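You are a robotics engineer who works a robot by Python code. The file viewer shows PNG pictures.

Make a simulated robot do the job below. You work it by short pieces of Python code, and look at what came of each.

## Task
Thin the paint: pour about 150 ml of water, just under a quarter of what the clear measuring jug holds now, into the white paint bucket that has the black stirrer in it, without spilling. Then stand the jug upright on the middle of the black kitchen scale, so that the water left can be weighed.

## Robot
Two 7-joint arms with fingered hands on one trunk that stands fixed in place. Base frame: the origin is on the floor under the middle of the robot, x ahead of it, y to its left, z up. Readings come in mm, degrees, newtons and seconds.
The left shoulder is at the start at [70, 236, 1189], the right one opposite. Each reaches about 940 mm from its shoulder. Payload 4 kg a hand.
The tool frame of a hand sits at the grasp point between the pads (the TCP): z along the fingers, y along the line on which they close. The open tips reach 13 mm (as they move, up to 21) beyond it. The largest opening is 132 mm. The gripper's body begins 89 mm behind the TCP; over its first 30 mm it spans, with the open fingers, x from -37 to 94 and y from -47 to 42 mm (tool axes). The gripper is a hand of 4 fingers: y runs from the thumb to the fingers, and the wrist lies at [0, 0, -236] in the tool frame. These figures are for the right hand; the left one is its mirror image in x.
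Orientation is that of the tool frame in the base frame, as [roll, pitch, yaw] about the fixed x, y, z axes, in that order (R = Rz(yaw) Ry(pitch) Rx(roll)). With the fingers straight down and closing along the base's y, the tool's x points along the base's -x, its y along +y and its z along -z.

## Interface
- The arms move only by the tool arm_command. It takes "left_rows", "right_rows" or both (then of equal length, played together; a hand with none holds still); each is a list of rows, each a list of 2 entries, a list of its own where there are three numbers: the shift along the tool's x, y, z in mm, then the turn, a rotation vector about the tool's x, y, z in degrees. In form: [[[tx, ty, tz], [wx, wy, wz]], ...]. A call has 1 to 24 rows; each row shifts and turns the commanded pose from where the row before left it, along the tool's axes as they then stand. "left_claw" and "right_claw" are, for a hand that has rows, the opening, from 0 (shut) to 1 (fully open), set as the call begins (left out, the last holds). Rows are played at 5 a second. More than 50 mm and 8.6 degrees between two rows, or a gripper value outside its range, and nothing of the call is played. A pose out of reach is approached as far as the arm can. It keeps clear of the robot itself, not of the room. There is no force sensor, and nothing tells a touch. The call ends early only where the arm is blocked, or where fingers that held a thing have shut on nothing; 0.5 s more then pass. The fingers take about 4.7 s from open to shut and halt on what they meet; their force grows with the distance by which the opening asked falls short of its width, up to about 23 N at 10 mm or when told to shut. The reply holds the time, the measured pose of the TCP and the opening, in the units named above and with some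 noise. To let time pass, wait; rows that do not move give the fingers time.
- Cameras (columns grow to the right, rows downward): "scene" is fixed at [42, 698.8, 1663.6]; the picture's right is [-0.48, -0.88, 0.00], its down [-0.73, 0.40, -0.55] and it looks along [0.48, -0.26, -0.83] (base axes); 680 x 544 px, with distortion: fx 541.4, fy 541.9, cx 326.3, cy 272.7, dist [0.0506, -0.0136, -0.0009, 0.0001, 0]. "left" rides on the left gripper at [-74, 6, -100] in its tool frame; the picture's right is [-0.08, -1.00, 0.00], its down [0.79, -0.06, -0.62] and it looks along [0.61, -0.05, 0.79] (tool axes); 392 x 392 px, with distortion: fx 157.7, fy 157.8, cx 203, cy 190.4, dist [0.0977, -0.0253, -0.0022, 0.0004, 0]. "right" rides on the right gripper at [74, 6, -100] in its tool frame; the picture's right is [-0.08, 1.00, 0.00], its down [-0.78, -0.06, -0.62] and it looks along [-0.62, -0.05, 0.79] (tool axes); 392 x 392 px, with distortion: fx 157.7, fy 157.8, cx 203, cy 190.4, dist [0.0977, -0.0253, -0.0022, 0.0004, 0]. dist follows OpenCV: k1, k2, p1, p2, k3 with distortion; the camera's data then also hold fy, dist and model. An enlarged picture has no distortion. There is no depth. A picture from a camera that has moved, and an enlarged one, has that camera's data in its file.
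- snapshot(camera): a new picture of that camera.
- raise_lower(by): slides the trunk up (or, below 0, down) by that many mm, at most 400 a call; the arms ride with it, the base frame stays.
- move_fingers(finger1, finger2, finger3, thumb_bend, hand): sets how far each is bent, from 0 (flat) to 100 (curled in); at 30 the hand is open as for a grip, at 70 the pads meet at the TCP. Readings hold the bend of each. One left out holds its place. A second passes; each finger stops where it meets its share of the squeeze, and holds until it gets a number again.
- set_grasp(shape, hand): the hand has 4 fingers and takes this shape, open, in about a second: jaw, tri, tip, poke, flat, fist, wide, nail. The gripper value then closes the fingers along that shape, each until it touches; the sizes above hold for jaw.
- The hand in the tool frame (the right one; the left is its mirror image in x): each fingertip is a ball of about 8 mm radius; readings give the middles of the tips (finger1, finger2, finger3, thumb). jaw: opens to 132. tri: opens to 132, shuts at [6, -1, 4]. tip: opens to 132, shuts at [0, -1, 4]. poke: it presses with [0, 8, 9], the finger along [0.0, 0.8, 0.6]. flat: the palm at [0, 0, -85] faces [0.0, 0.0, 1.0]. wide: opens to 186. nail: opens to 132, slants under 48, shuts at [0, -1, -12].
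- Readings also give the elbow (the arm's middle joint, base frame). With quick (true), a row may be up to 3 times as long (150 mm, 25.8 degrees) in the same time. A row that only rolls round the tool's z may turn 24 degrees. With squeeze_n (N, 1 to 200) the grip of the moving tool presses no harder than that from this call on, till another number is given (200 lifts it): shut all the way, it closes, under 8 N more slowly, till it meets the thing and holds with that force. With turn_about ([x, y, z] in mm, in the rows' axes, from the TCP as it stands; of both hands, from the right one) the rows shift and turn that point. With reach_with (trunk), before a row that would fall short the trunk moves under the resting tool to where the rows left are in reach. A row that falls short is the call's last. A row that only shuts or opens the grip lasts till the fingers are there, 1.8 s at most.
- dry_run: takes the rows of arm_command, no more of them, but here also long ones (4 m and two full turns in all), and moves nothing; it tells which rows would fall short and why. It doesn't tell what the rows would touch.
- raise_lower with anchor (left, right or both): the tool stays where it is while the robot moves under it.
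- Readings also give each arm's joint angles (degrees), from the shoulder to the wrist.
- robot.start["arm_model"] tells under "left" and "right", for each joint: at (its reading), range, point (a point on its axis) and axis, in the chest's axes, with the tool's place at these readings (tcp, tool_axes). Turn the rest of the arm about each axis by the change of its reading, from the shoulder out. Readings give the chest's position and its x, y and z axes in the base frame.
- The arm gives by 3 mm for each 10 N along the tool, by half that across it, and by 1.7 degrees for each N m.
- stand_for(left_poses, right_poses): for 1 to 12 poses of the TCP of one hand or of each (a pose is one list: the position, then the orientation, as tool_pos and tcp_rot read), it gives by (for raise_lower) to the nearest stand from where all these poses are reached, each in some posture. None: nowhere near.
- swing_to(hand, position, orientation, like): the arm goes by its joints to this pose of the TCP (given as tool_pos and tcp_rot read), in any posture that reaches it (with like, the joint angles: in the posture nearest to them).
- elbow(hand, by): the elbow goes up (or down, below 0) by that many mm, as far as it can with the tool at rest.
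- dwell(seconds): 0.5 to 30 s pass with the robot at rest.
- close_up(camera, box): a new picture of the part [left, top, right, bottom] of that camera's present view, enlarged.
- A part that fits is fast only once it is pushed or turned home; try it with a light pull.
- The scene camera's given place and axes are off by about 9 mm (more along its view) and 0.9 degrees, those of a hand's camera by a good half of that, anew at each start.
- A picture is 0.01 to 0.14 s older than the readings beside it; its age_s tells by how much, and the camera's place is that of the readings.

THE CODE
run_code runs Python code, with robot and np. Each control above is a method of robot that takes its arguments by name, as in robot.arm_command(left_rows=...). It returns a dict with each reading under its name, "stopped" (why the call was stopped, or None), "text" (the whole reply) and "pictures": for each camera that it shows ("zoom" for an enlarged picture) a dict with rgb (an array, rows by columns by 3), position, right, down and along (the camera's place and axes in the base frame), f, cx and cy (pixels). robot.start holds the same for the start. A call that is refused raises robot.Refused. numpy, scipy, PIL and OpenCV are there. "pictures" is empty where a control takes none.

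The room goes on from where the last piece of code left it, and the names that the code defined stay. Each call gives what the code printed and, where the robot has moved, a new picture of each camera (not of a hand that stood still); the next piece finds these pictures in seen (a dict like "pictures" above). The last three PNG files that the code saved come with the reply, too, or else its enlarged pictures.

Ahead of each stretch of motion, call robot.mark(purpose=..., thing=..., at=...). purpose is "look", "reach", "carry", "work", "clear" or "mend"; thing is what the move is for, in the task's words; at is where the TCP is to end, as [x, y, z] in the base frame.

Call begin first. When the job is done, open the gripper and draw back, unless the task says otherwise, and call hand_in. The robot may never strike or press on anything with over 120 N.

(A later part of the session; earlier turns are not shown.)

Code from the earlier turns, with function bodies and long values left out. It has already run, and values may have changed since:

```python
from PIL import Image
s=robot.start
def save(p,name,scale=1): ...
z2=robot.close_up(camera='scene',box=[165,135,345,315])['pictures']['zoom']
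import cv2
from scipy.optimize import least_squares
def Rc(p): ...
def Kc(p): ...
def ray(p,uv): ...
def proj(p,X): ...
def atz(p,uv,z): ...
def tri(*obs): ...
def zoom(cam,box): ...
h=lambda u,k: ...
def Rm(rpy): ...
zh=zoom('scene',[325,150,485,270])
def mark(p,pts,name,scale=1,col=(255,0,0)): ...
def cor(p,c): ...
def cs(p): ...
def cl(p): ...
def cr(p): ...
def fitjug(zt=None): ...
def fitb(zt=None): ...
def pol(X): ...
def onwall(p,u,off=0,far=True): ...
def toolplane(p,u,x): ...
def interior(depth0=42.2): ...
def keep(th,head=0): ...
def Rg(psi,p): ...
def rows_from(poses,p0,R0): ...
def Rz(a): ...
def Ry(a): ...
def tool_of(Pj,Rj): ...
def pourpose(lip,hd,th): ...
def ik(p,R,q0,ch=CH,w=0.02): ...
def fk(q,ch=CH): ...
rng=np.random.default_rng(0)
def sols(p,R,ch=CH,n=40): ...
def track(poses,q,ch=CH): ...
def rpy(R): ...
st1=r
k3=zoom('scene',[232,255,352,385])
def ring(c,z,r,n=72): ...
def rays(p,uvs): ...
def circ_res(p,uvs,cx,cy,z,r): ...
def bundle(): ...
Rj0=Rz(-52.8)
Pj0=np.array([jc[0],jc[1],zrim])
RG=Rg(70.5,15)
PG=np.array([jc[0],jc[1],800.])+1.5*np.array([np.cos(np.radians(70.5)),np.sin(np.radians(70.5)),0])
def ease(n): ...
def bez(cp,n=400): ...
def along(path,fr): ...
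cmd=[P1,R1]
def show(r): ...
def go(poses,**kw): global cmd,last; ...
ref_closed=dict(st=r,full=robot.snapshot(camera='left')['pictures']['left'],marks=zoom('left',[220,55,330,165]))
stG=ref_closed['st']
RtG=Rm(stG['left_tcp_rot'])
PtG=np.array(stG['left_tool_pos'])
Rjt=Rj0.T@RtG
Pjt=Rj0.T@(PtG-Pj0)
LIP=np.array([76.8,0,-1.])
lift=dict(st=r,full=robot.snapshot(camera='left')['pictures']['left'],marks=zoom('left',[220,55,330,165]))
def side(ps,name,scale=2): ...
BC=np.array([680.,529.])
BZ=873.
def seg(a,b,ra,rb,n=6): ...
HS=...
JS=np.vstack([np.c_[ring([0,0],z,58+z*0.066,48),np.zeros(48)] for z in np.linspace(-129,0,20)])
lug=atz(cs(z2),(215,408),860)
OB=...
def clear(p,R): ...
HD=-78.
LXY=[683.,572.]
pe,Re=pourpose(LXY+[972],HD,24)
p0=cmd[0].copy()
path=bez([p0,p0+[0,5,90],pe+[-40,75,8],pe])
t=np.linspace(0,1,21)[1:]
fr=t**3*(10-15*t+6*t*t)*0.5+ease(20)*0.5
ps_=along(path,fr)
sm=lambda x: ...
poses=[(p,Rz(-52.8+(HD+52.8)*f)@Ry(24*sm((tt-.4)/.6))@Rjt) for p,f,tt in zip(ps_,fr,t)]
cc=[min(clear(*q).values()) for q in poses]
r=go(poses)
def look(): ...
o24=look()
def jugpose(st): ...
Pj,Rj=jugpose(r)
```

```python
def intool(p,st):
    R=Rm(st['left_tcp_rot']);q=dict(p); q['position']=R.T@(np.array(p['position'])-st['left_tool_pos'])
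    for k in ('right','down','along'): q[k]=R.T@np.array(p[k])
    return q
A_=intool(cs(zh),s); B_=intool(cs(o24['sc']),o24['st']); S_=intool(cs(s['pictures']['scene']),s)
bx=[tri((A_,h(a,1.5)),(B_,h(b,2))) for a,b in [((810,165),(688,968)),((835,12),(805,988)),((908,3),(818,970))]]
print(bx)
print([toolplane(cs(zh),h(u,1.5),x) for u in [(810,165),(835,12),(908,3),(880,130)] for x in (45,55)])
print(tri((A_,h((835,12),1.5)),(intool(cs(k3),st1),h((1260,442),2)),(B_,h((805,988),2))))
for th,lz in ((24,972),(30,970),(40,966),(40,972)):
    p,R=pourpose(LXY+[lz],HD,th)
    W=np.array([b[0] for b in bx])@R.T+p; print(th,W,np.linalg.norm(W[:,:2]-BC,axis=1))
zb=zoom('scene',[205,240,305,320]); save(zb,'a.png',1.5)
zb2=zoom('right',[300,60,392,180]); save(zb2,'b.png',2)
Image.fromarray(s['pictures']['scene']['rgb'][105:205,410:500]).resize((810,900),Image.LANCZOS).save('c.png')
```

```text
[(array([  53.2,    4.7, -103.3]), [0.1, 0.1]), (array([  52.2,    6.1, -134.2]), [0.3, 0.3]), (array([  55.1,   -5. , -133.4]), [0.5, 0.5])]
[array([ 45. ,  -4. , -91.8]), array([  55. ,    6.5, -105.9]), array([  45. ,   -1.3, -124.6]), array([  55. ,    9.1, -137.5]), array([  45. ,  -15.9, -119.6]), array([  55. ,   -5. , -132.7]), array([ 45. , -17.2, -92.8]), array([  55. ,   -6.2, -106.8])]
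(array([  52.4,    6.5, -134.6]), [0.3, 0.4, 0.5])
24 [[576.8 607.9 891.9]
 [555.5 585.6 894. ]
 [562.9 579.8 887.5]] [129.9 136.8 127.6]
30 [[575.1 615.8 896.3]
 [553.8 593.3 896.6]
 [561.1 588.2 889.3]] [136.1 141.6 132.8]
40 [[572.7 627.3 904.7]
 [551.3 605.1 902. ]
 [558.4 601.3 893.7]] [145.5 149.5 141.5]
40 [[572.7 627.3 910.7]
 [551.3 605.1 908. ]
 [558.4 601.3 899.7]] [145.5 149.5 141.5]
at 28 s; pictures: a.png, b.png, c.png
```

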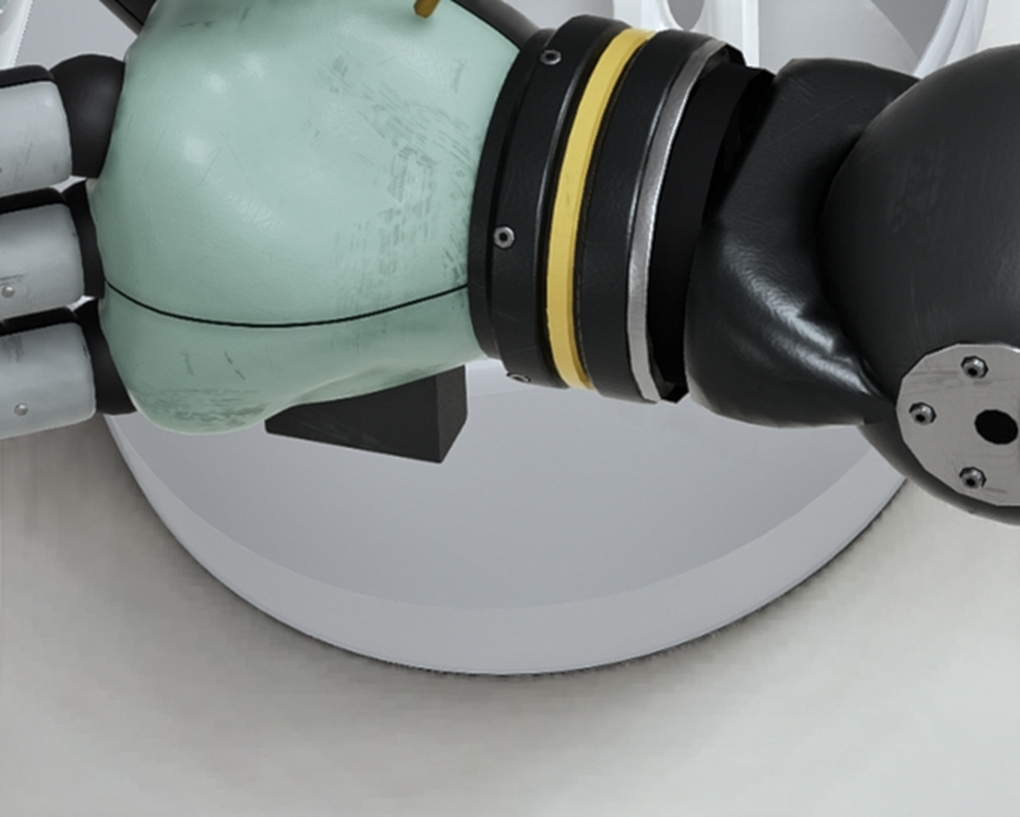

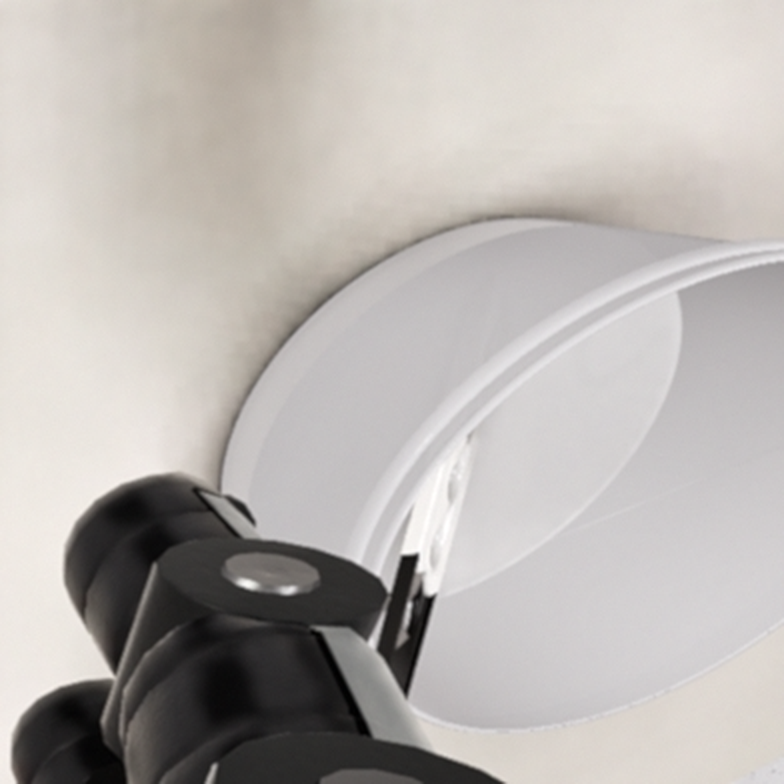

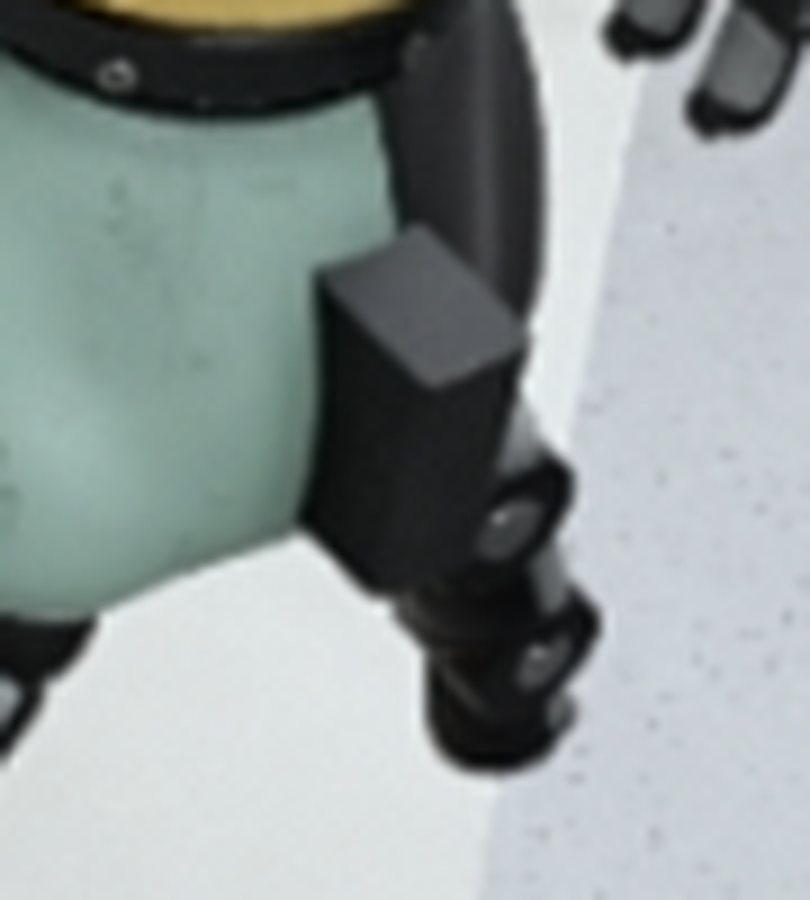

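```python
def lz(th): return float(np.interp(th,[24,32,42],[972,966,964]))
def tilt(a,b,n): return [pourpose(LXY+[lz(t)],HD,t) for t in a+(b-a)*ease(n)]
robot.mark(purpose='work',thing='pour water from the jug into the white paint bucket',at=[round(float(v)) for v in pourpose(LXY+[964],HD,39.5)[0]])
r=go(tilt(24,35,14))
o35=look(); save(o35['sc'],'a.png',2); side([o35['full'],o35['marks']],'b.png')
save(zoom('right',[300,60,392,180]),'c.png',2)
```

```text
{'stopped': None, 'time_s': 31.2, 'left_tool_pos': [663.6, 675.8, 950.8], 'left_tcp_rot': [79.8, 60.7, 128.9], 'left_finger_gap': 96.6, 'left_bend': [40.0, 40.0, 41.0, 41.0], 'left_fingertips': [[-23.0, 56.5, 5.1], [-0.1, 57.1, 5.9], [23.1, 54.9, 5.1], [-0.4, -58.7, 4.0]], 'left_joint angles': [14.8, 22.1, 4.5, 65.4, 36.7, -1.2, 81.3], 'left_elbow': [181.6, 371.7, 989.1], 'chest position': [5.6, 4.2, 1289.1]}
err [ 1.3  0.7 -0.4] [-0.2  0.1 -0.1]
at 33 s; pictures: scene, left, a.png, b.png, c.png
```

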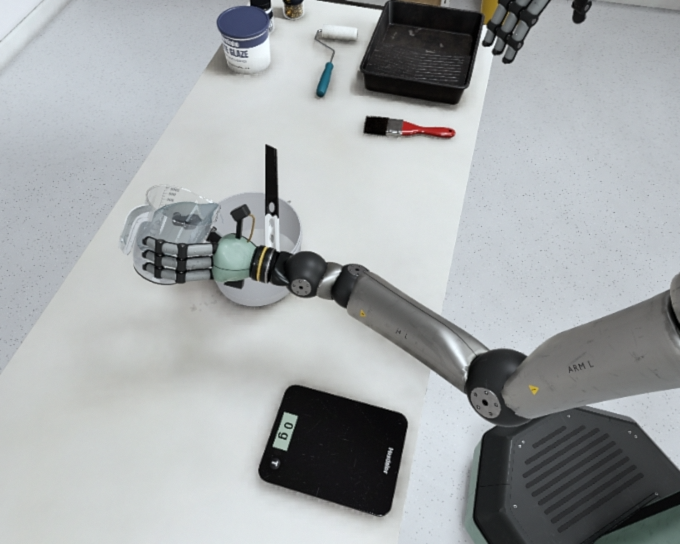

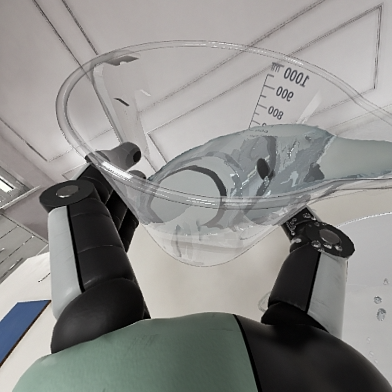

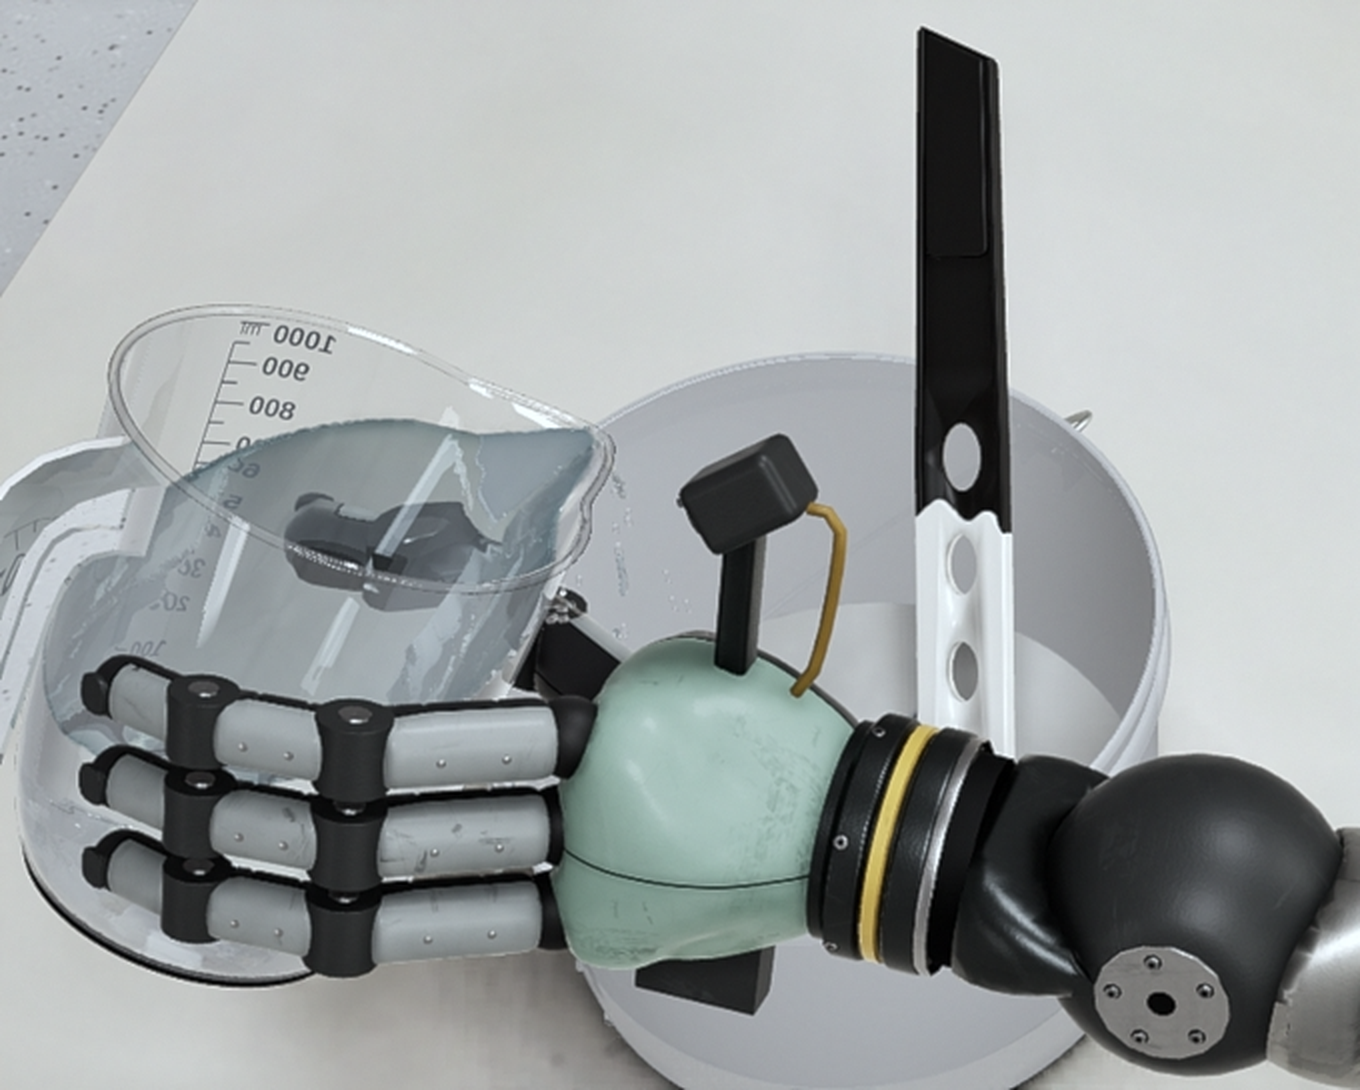

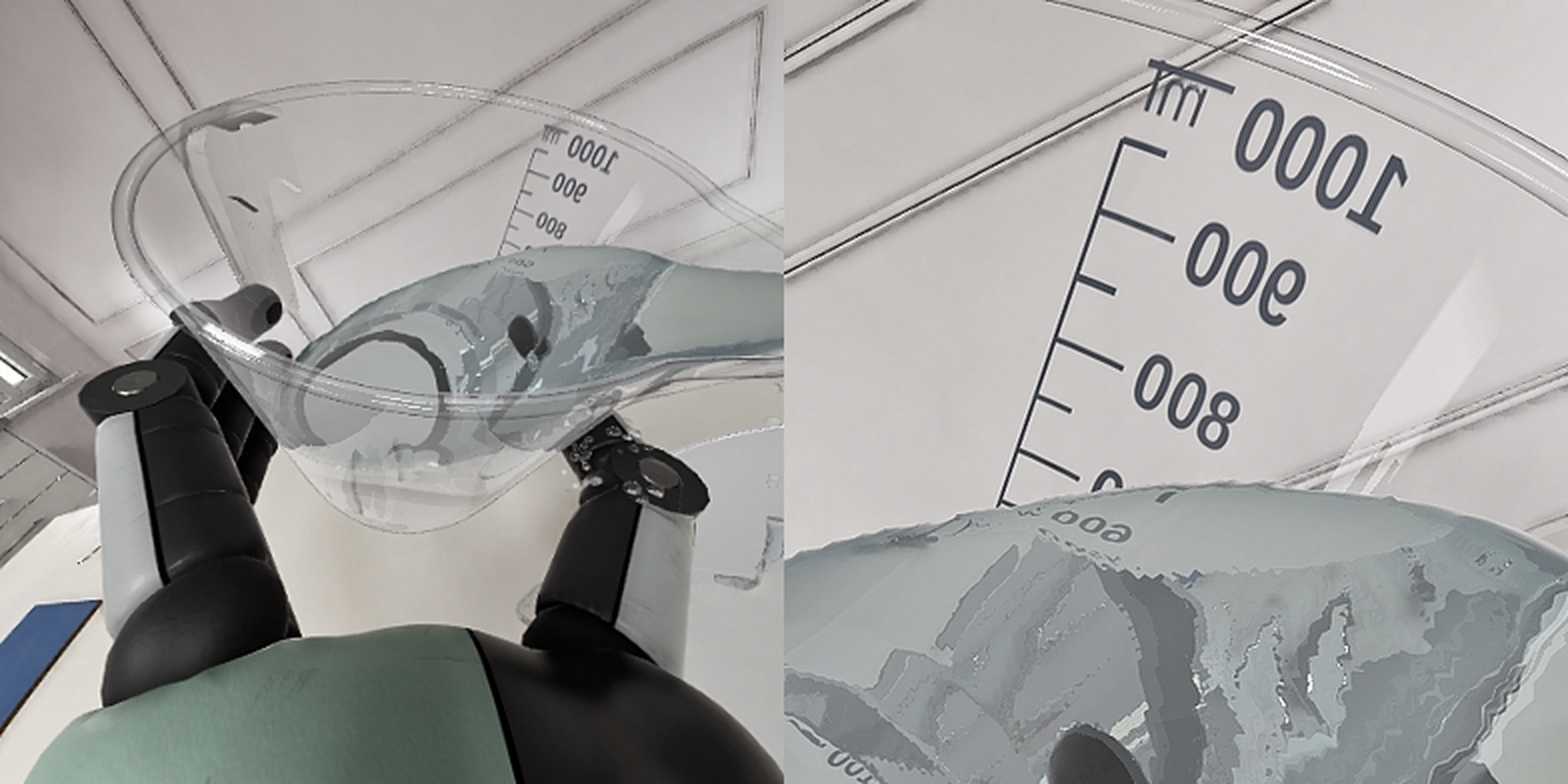

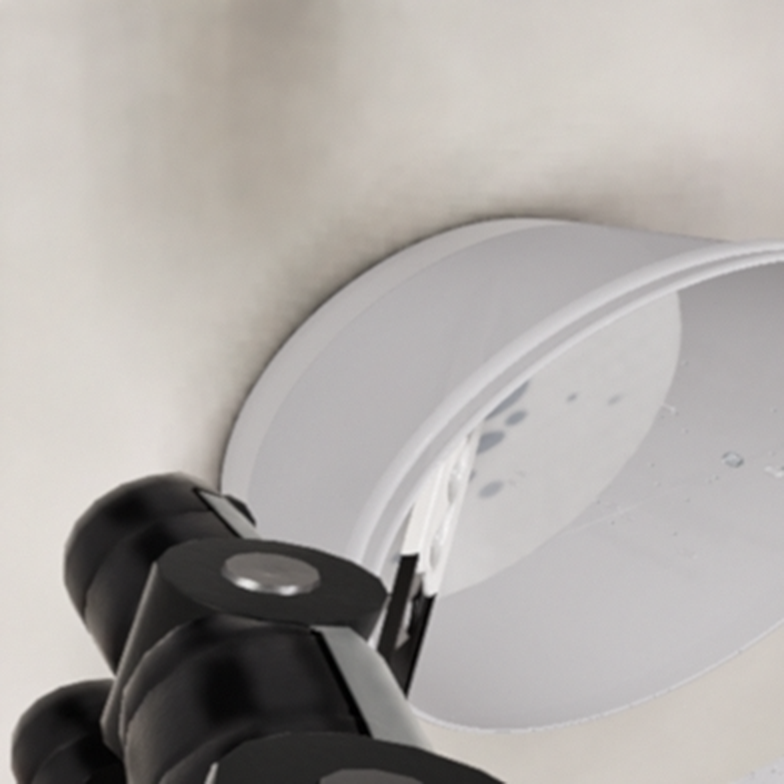

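```python
a1=robot.snapshot(camera='left'); a2=zoom('scene',[170,180,280,330])
robot.mark(purpose='mend',thing='stop the trickle that runs down the jug',at=[663,672,950])
poses=[pourpose(LXY+[z_],HD,t_) for t_,z_ in [(32.5,969),(29.5,974),(28,976)]]
r=robot.arm_command(left_rows=rows_from(poses,*cmd)); cmd=list(poses[-1]); last=r; show(r)
b1=robot.snapshot(camera='left'); b2=zoom('scene',[170,180,280,330])
side([a1['pictures']['left'],b1['pictures']['left']],'a.png'); side([a2,b2],'b.png',1.2)
save(zoom('scene',[170,270,270,350]),'c.png',1.7)
```

```text
{'stopped': None, 'time_s': 38.0, 'left_tool_pos': [662.0, 673.0, 948.4], 'left_tcp_rot': [87.7, 66.6, 135.8], 'left_finger_gap': 96.6, 'left_bend': [40.0, 40.0, 41.0, 41.0], 'left_fingertips': [[-23.0, 56.5, 5.1], [-0.1, 57.1, 5.9], [23.1, 54.9, 5.1], [-0.4, -58.7, 4.0]], 'left_joint angles': [14.0, 21.7, 5.8, 69.0, 35.0, -7.1, 84.7], 'left_elbow': [176.8, 366.2, 984.9], 'chest position': [5.6, 4.2, 1289.1]}
at 40 s; pictures: scene, left, a.png, b.png, c.png
```

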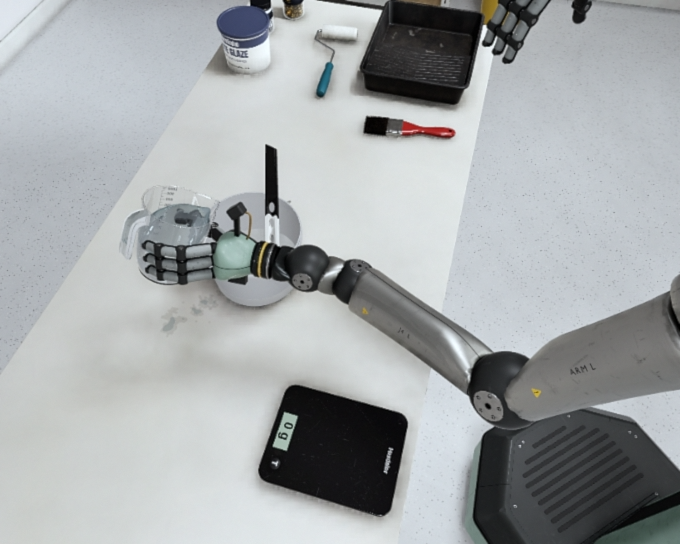

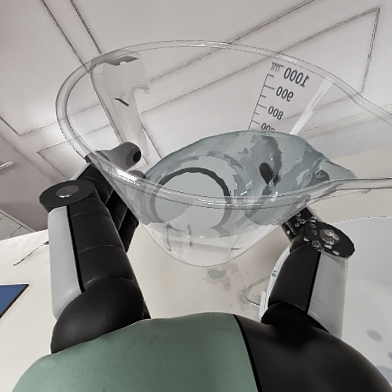

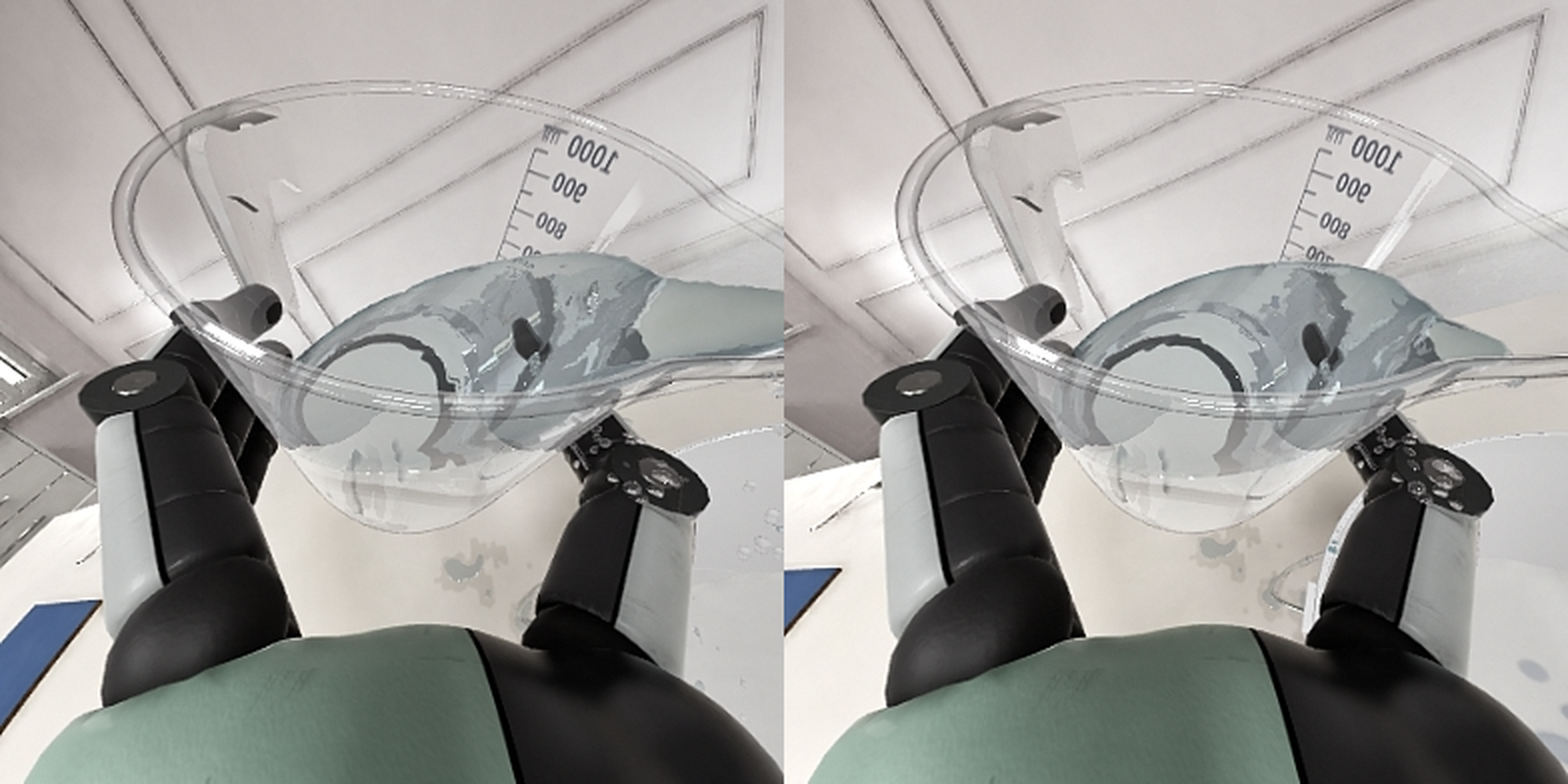

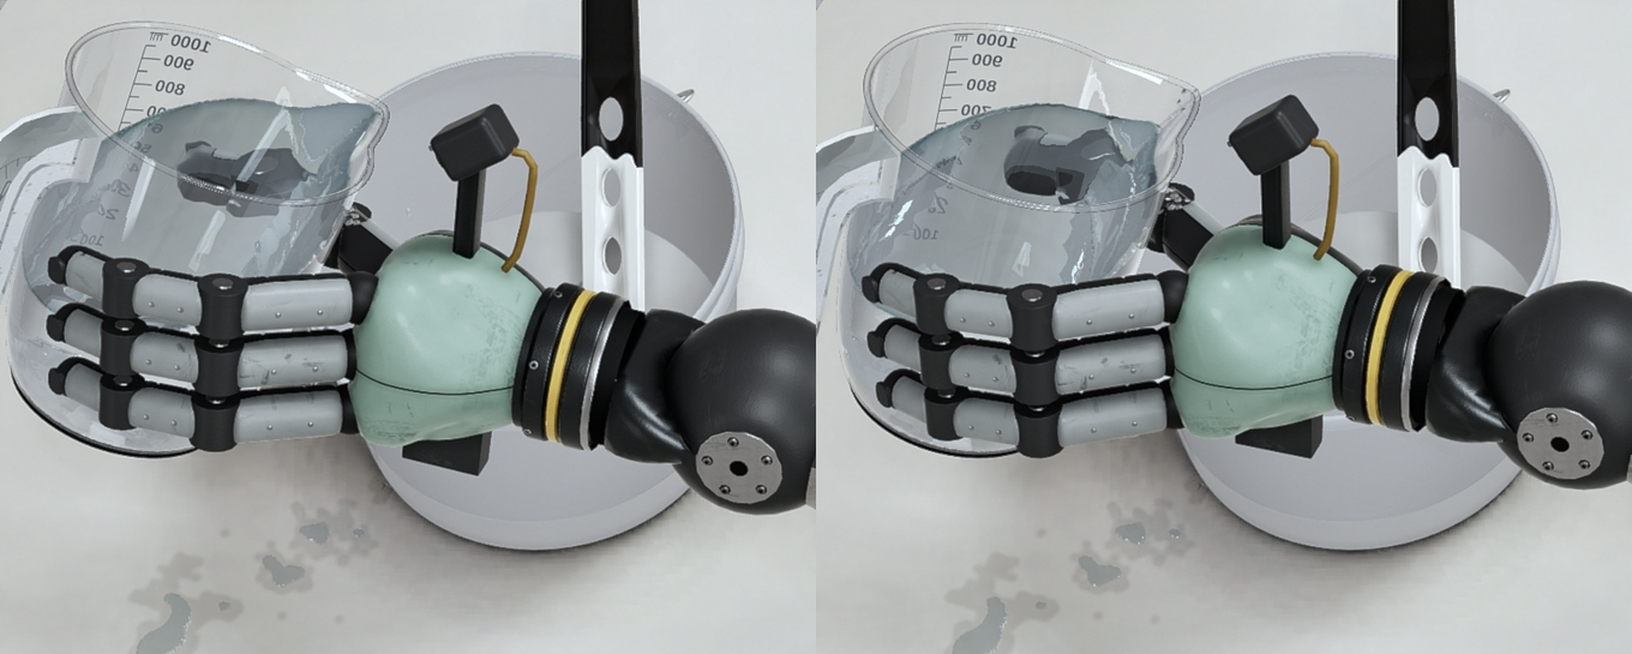

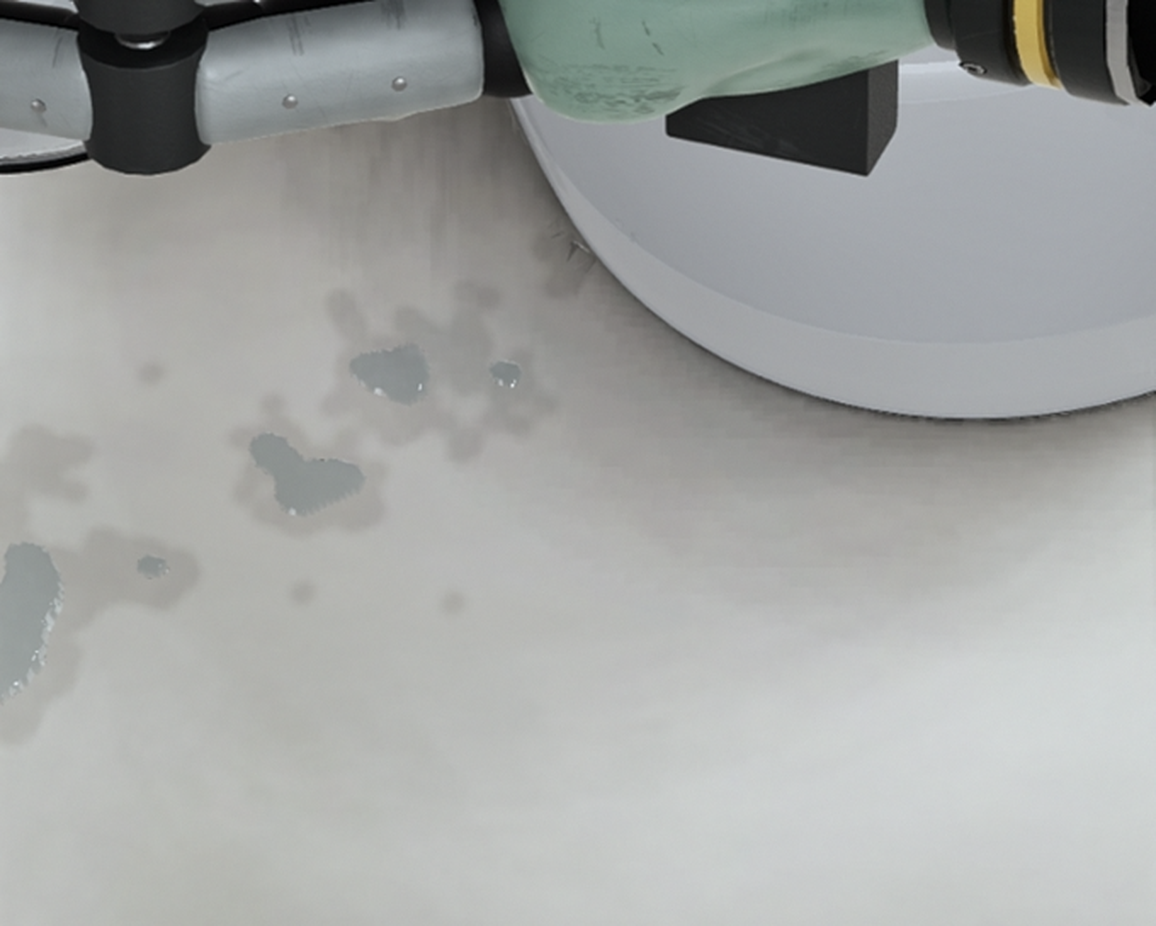

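```python
o28=look()
sp=zoom('scene',[140,265,250,353]); save(sp,'a.png',1.7)
sl_=zoom('left',[185,235,305,355]); sl2=zoom('left',[270,170,392,292])
side([sl_,sl2],'b.png'); side([o28['marks'],zoom('right',[300,60,392,180])],'c.png')
for u in [(168,325),(195,311),(201,302),(212,302),(219,291),(172,310)]: print(atz(cs(s['pictures']['scene']),u,743))
p,R=pourpose(LXY+[965],HD,35); Rj=R@Rjt.T; Pj=p-Rj@Pjt
print('base edge',Pj+Rj@[48,0,-126],'spout base',Pj+Rj@[55.5,0,-36],'thumb',np.array([[0,-30,-88],[0,-62,-51],[0,-64,-19],[0,-57,4]])@R.T+p)
```

```text
[647.4 734.9 743. ]
[651.1 678.3 743. ]
[664.6 660.4 743. ]
[653.9 641.4 743. ]
[671.  619.4 743. ]
[675.4 716.7 743. ]
base edge [663.2 665.2 879.1] spout base [675.2 608.7 948.5] thumb [[623.9 593.5 928.3]
 [670.3 603.1 916.2]
 [693.1 625.7 918.1]
 [703.7 646.5 923.6]]
at 40 s; pictures: a.png, b.png, c.png
```

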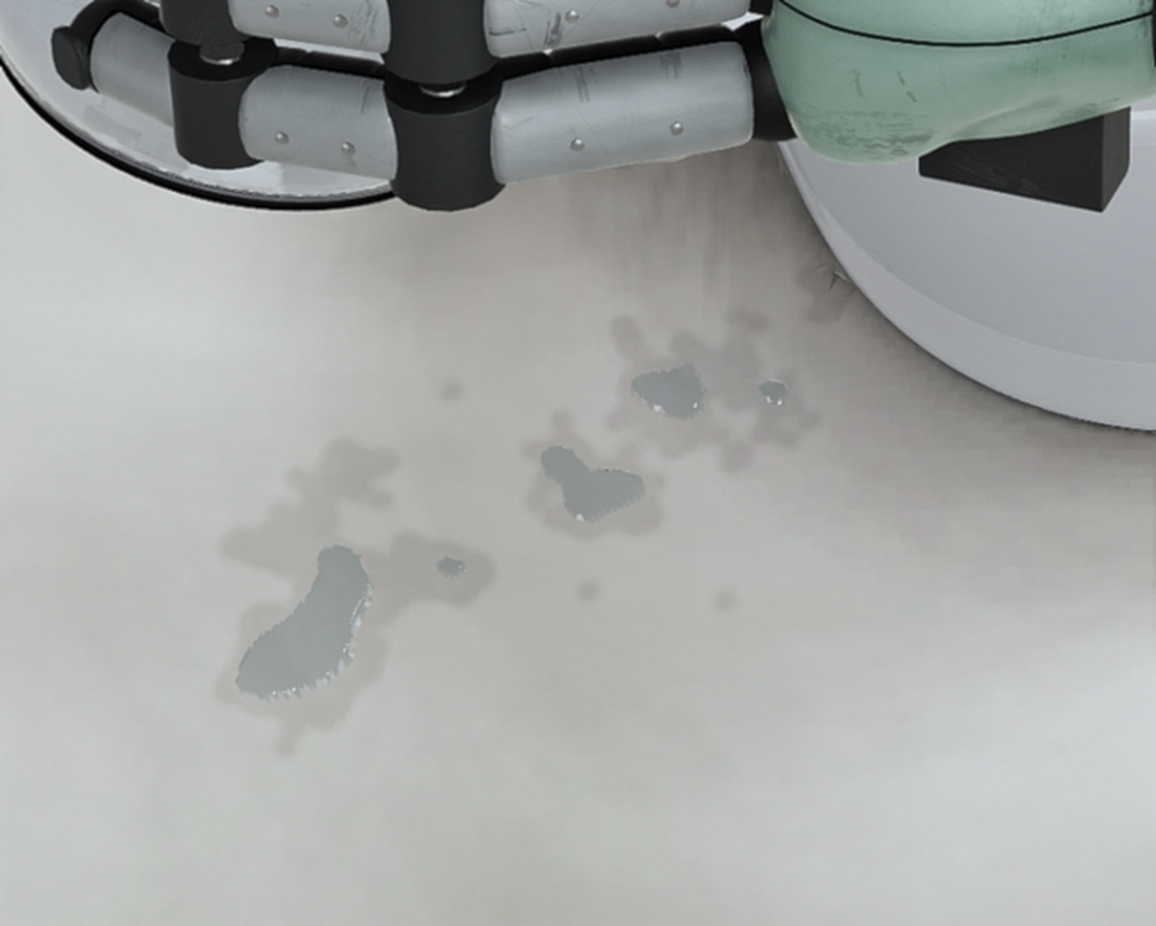

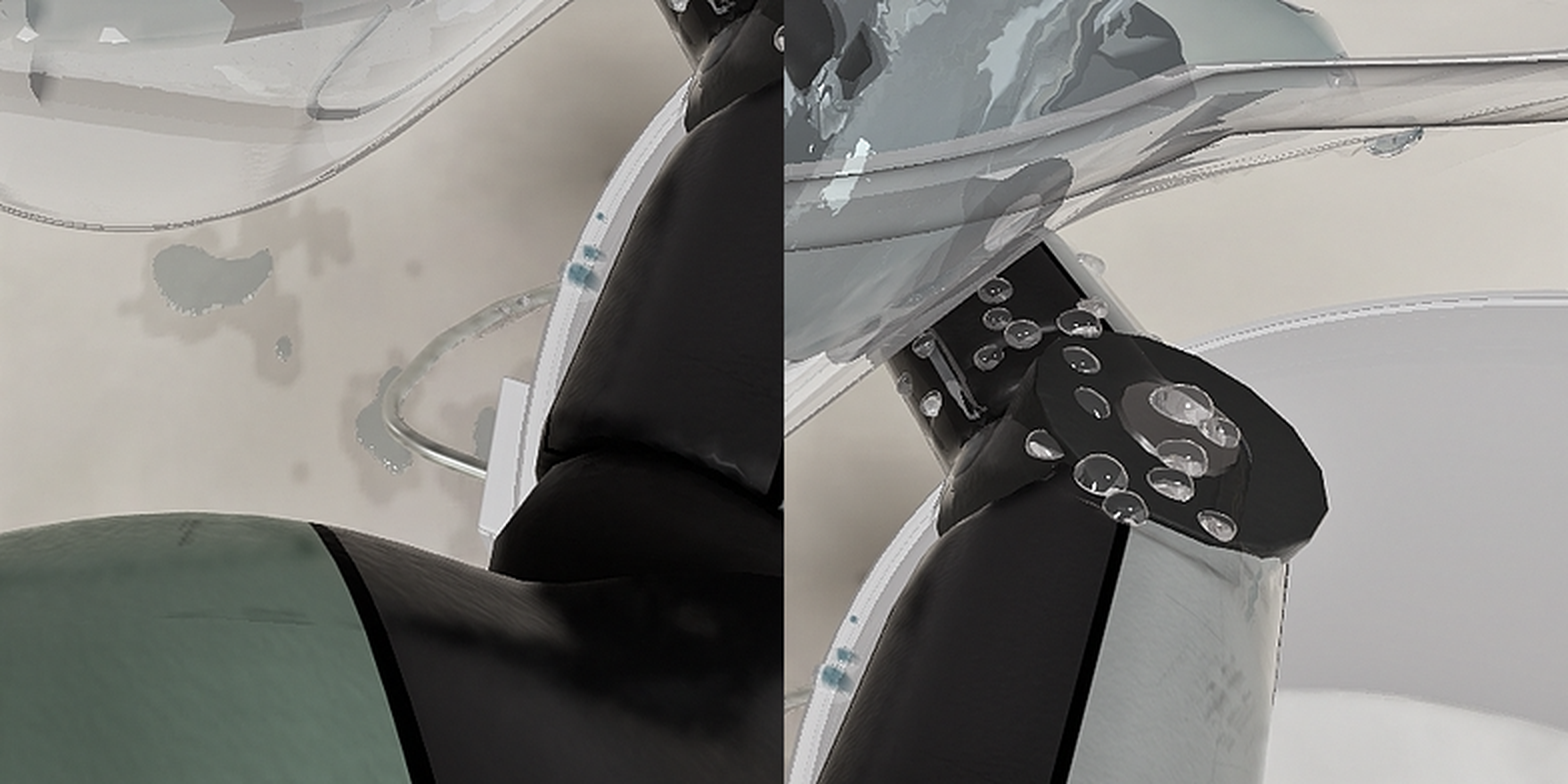

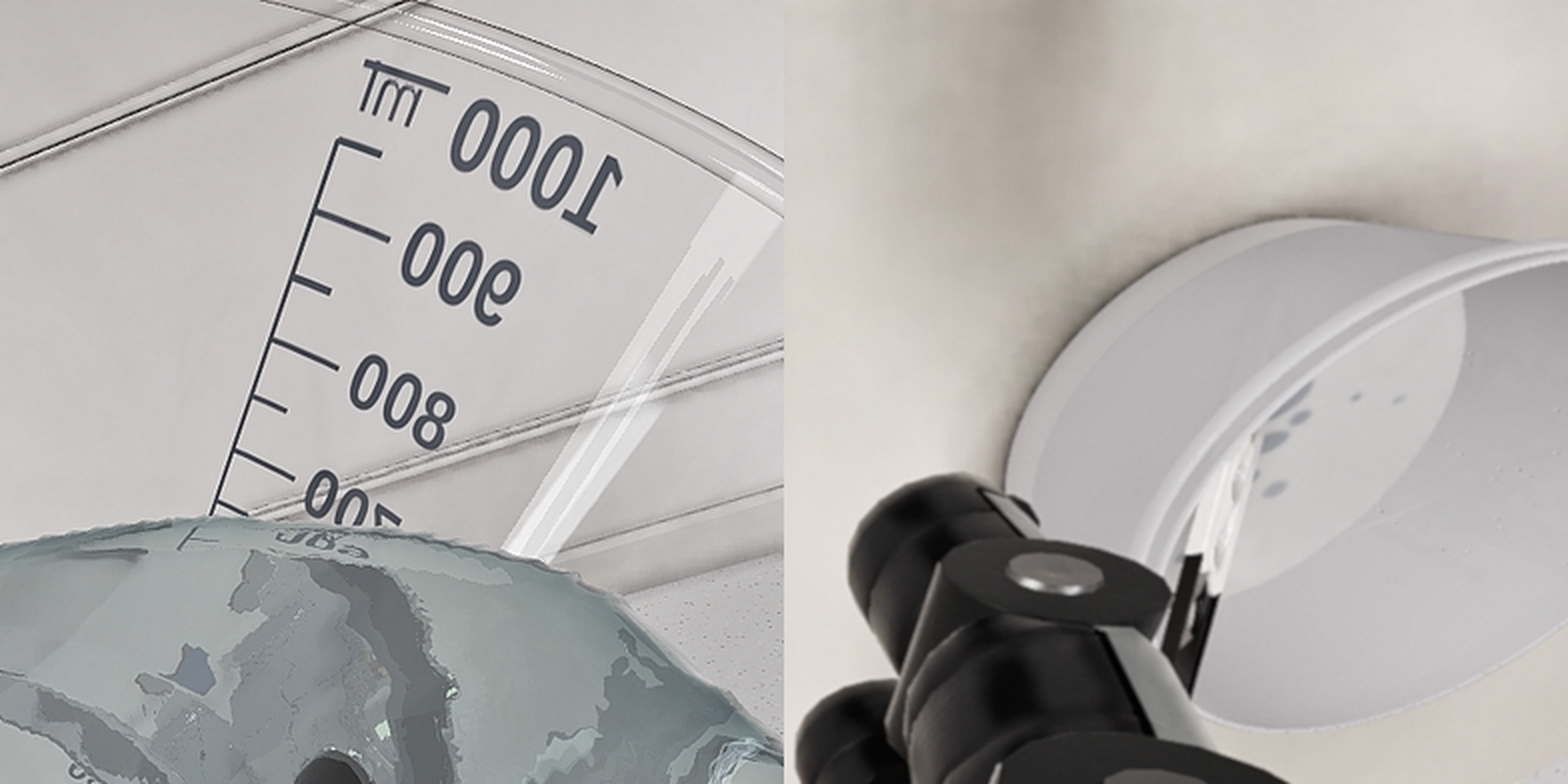

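```python
import time
print(list(last['pictures'].keys()),a1.get('time_s'),last['time_s'],b1.get('time_s'),a1.keys())
def rin(z): return 52.4+(z+42.3)*0.066
g=np.arange(-56,78,1.0)+.5; gy=np.arange(-56,56,1.0)+.5; gz=np.arange(-126,0,1.0)+.5
X,Y,Z=np.meshgrid(g,gy,gz,indexing='ij'); rr=np.hypot(X,Y); aa=np.abs(np.degrees(np.arctan2(Y,X)))
m=rr<rin(Z)+19*np.clip(1-aa/28,0,1)**1.3*np.clip(1+Z/36,0,1)-(8-np.sqrt(np.clip(64-np.clip(-118-Z,0,8)**2,0,64)))
VOX=np.c_[X[m],Y[m],Z[m]]+rng.uniform(-.5,.5,(m.sum(),3))
THS=np.arange(-2,56,1.); HS_=np.arange(-90,10.01,.5)
TAB=np.array([np.searchsorted(np.sort(VOX@[-np.sin(t),0,np.cos(t)]),HS_)/1e3 for t in np.radians(THS)])
from scipy.interpolate import RegularGridInterpolator as RGI
Vof=RGI((THS,HS_),TAB,bounds_error=False,fill_value=None)
# camera of the marks box in the jug frame
mc=cl(ref_closed['marks']); MJ=dict(mc); MJ['position']=Rj0.T@(mc['position']-Pj0)
for k in ('right','down','along'): MJ[k]=Rj0.T@mc[k]
def wallpts(uvs,dx=0):
    o,v=rays(MJ,uvs); o=o-[dx,0,0]; k=.066; r0=rin(o[2])
    a=v[:,0]**2+v[:,1]**2-(k*v[:,2])**2; b=2*(o[0]*v[:,0]+o[1]*v[:,1]-r0*k*v[:,2]); c=o[0]**2+o[1]**2-r0**2
    t=(-b+np.sqrt(b*b-4*a*c))/(2*a); return o+v*t[:,None]
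W=wallpts([h(u,2) for u in [(324,138),(302,210),(280,276),(260,339),(241,395),(223,449),(206,500)]])
print(np.c_[W,Vof(np.c_[np.zeros(7),W[:,2]])])
def edge(p,cols=range(40,76,4)):
    im=cv2.blur(p['rgb'].astype(np.float32),(4,1)); d=np.clip(im[...,1]-im[...,0],-1,5); L=im.mean(2); out=[]
    for c in cols:
        col=d[:,c]; cu=np.r_[0,np.cumsum(col)]; ys=np.arange(200,380)
        sc=(cu[ys+12]-cu[ys])/12-(cu[ys]-cu[ys-30])/30; y=ys[np.argmax(sc)]
        yy=np.arange(y-3,y+4); y=yy[np.argmax(L[yy-2,c]+L[yy-1,c]-L[yy,c]-L[yy+1,c])]
        out.append((c,y-.5))
    return np.array(out)
def level(p,th):
    e=edge(p); W=wallpts(e,dx=1.2*min(1,th/30)); t=np.radians(th)
    V=Vof(np.c_[np.full(len(W),th),W@[-np.sin(t),0,np.cos(t)]]); return float(np.median(V)),float(np.std(V))
for n,p,th in [('closed',ref_closed['marks'],0),('lift',lift['marks'],0.2),('24',o24['marks'],24.3),('35',o35['marks'],35.5),('28',o28['marks'],28.6)]:
    t0=time.time(); print(n,level(p,th),edge(p)[:,1],round(time.time()-t0,3))
```

```text
[] None 38.0 None dict_keys(['stopped', 'text', 'taken', 'pictures'])
[[  5.1  54.3  -9.6 943.1]
 [  5.2  53.9 -15.2 889.4]
 [  5.2  53.6 -20.8 836.7]
 [  5.3  53.2 -26.5 783.9]
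 [  5.2  52.8 -32.1 734.1]
 [  5.2  52.4 -37.8 683.6]
 [  5.2  52.1 -43.6 633.4]]
closed (630.5067550034407, 0.5317268973371) [228.5 229.5 230.5 231.5 232.5 234.5 235.5 236.5 238.5] 0.041
lift (621.5889117997771, 0.5779401061000939) [232.5 234.5 235.5 236.5 237.5 239.5 240.5 241.5 243.5] 0.006
24 (626.1843993083332, 2.1928559179600002) [252.5 251.5 252.5 251.5 250.5 250.5 248.5 247.5 250.5] 0.006
35 (620.6724920265817, 3.5167724228440655) [266.5 266.5 265.5 263.5 263.5 263.5 262.5 261.5 261.5] 0.006
28 (606.6492993831979, 1.042174243333475) [265.5 264.5 263.5 263.5 263.5 262.5 261.5 261.5 260.5] 0.006
at 40 s; pictures: none, as the robot has not moved
```

```python
print(a1['taken'],a1['text'])
HS['block']=np.array([[x,y,z,1] for x in (45,55) for y in (-6,6) for z in (-103,-118,-134)])
def pp(th,tz,hd,lxy):
    p,R=pourpose(list(lxy)+[0],hd,th); p[2]=tz; return p,R
def lipof(p,R): Rj=R@Rjt.T; return p-Rj@Pjt+Rj@LIP
HD2=-54.; L2=[688.,547.]
for tz in (955,962):
    for th in (10,15,20,28,35,42,48):
        q_=pp(th,tz,HD2,L2); print(tz,th,lipof(*q_)[2].round(),q_[0],clear(*q_))
tr=[]
for v in (0,200,350,450):
    for t in np.arange(0,.19,.01): tr.append([L2[0]+v*t*np.cos(np.radians(HD2)),L2[1]+v*t*np.sin(np.radians(HD2)),960-4905*t*t])
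mark(cs(z2),np.array(tr),'a.png',2)
print(robot.dry_run(left_rows=rows_from([pp(28,958,HD2,L2),pp(42,958,HD2,L2),pp(50,960,HD2,L2),pp(20,962,HD2,L2),pp(0,970,HD2,L2)],*cmd))['text'])
track([pp(28,958,HD2,L2),pp(50,960,HD2,L2),pp(10,965,HD2,L2)],np.array(last['left_joint angles']),np.array(last['chest position']))
so3=least_squares(lambda x:circ_res(cs(z2),[(214,372),(240,325),(290,294),(350,282),(430,300),(460,330)],BC[0],BC[1],*x),[780,88]); print('paint',so3.x)
```

```text
taken
955 10 1012.0 [636.5 620.  955. ] {'thumb': 65, 'palm': 61, 'wrist': 67, 'fingers': 67, 'block': 45, 'jug': 21}
955 15 1004.0 [633.7 623.7 955. ] {'thumb': 60, 'palm': 55, 'wrist': 60, 'fingers': 65, 'block': 40, 'jug': 18}
955 20 996.0 [631.4 626.9 955. ] {'thumb': 56, 'palm': 47, 'wrist': 53, 'fingers': 64, 'block': 34, 'jug': 15}
955 28 982.0 [628.6 630.8 955. ] {'thumb': 48, 'palm': 35, 'wrist': 41, 'fingers': 62, 'block': 26, 'jug': 9}
955 35 969.0 [627.1 632.8 955. ] {'thumb': 41, 'palm': 24, 'wrist': 31, 'fingers': 60, 'block': 22, 'jug': 12}
955 42 956.0 [626.6 633.6 955. ] {'thumb': 34, 'palm': 14, 'wrist': 21, 'fingers': 59, 'block': 22, 'jug': 19}
955 48 945.0 [626.8 633.2 955. ] {'thumb': 28, 'palm': 6, 'wrist': 12, 'fingers': 57, 'block': 23, 'jug': 23}
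962 10 1019.0 [636.5 620.  962. ] {'thumb': 72, 'palm': 68, 'wrist': 74, 'fingers': 74, 'block': 52, 'jug': 28}
962 15 1011.0 [633.7 623.7 962. ] {'thumb': 67, 'palm': 62, 'wrist': 67, 'fingers': 72, 'block': 46, 'jug': 25}
962 20 1003.0 [631.4 626.9 962. ] {'thumb': 62, 'palm': 54, 'wrist': 60, 'fingers': 71, 'block': 41, 'jug': 21}
962 28 989.0 [628.6 630.8 962. ] {'thumb': 55, 'palm': 41, 'wrist': 48, 'fingers': 69, 'block': 33, 'jug': 16}
962 35 976.0 [627.1 632.8 962. ] {'thumb': 48, 'palm': 30, 'wrist': 38, 'fingers': 67, 'block': 29, 'jug': 17}
962 42 963.0 [626.6 633.6 962. ] {'thumb': 40, 'palm': 20, 'wrist': 27, 'fingers': 65, 'block': 27, 'jug': 24}
962 48 952.0 [626.8 633.2 962. ] {'thumb': 34, 'palm': 11, 'wrist': 19, 'fingers': 64, 'block': 27, 'jug': 28}
every row is in reach
left fingertips at the last pose, as now bent (base frame): [[594.0, 641.0, 991.0], [592.0, 636.0, 969.0], [591.0, 629.0, 947.0], [699.0, 594.0, 969.0]]
[628.6 630.8 958. ] [27.4  8.1  4.6 58.2 64.2 -1.9 72.2] 0.0 elbow [257.9 289.1 998.7] wrist [556.4 405.7 953.5]
[627.1 632.9 960. ] [29.8 10.7 -0.4 43.2 67.8 11.9 68. ] 0.0 elbow [ 269.1  301.6 1008.7] wrist [547.8 417.5 903.5]
[636.5 620.  965. ] [ 27.7   4.9   9.4  68.6  61.6 -12.7  75.3] 0.0 elbow [260.4 272.5 997.8] wrist [ 561.   399.3 1003.8]
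paint [768.4  89.4]
at 40 s; pictures: scene, a.png
```

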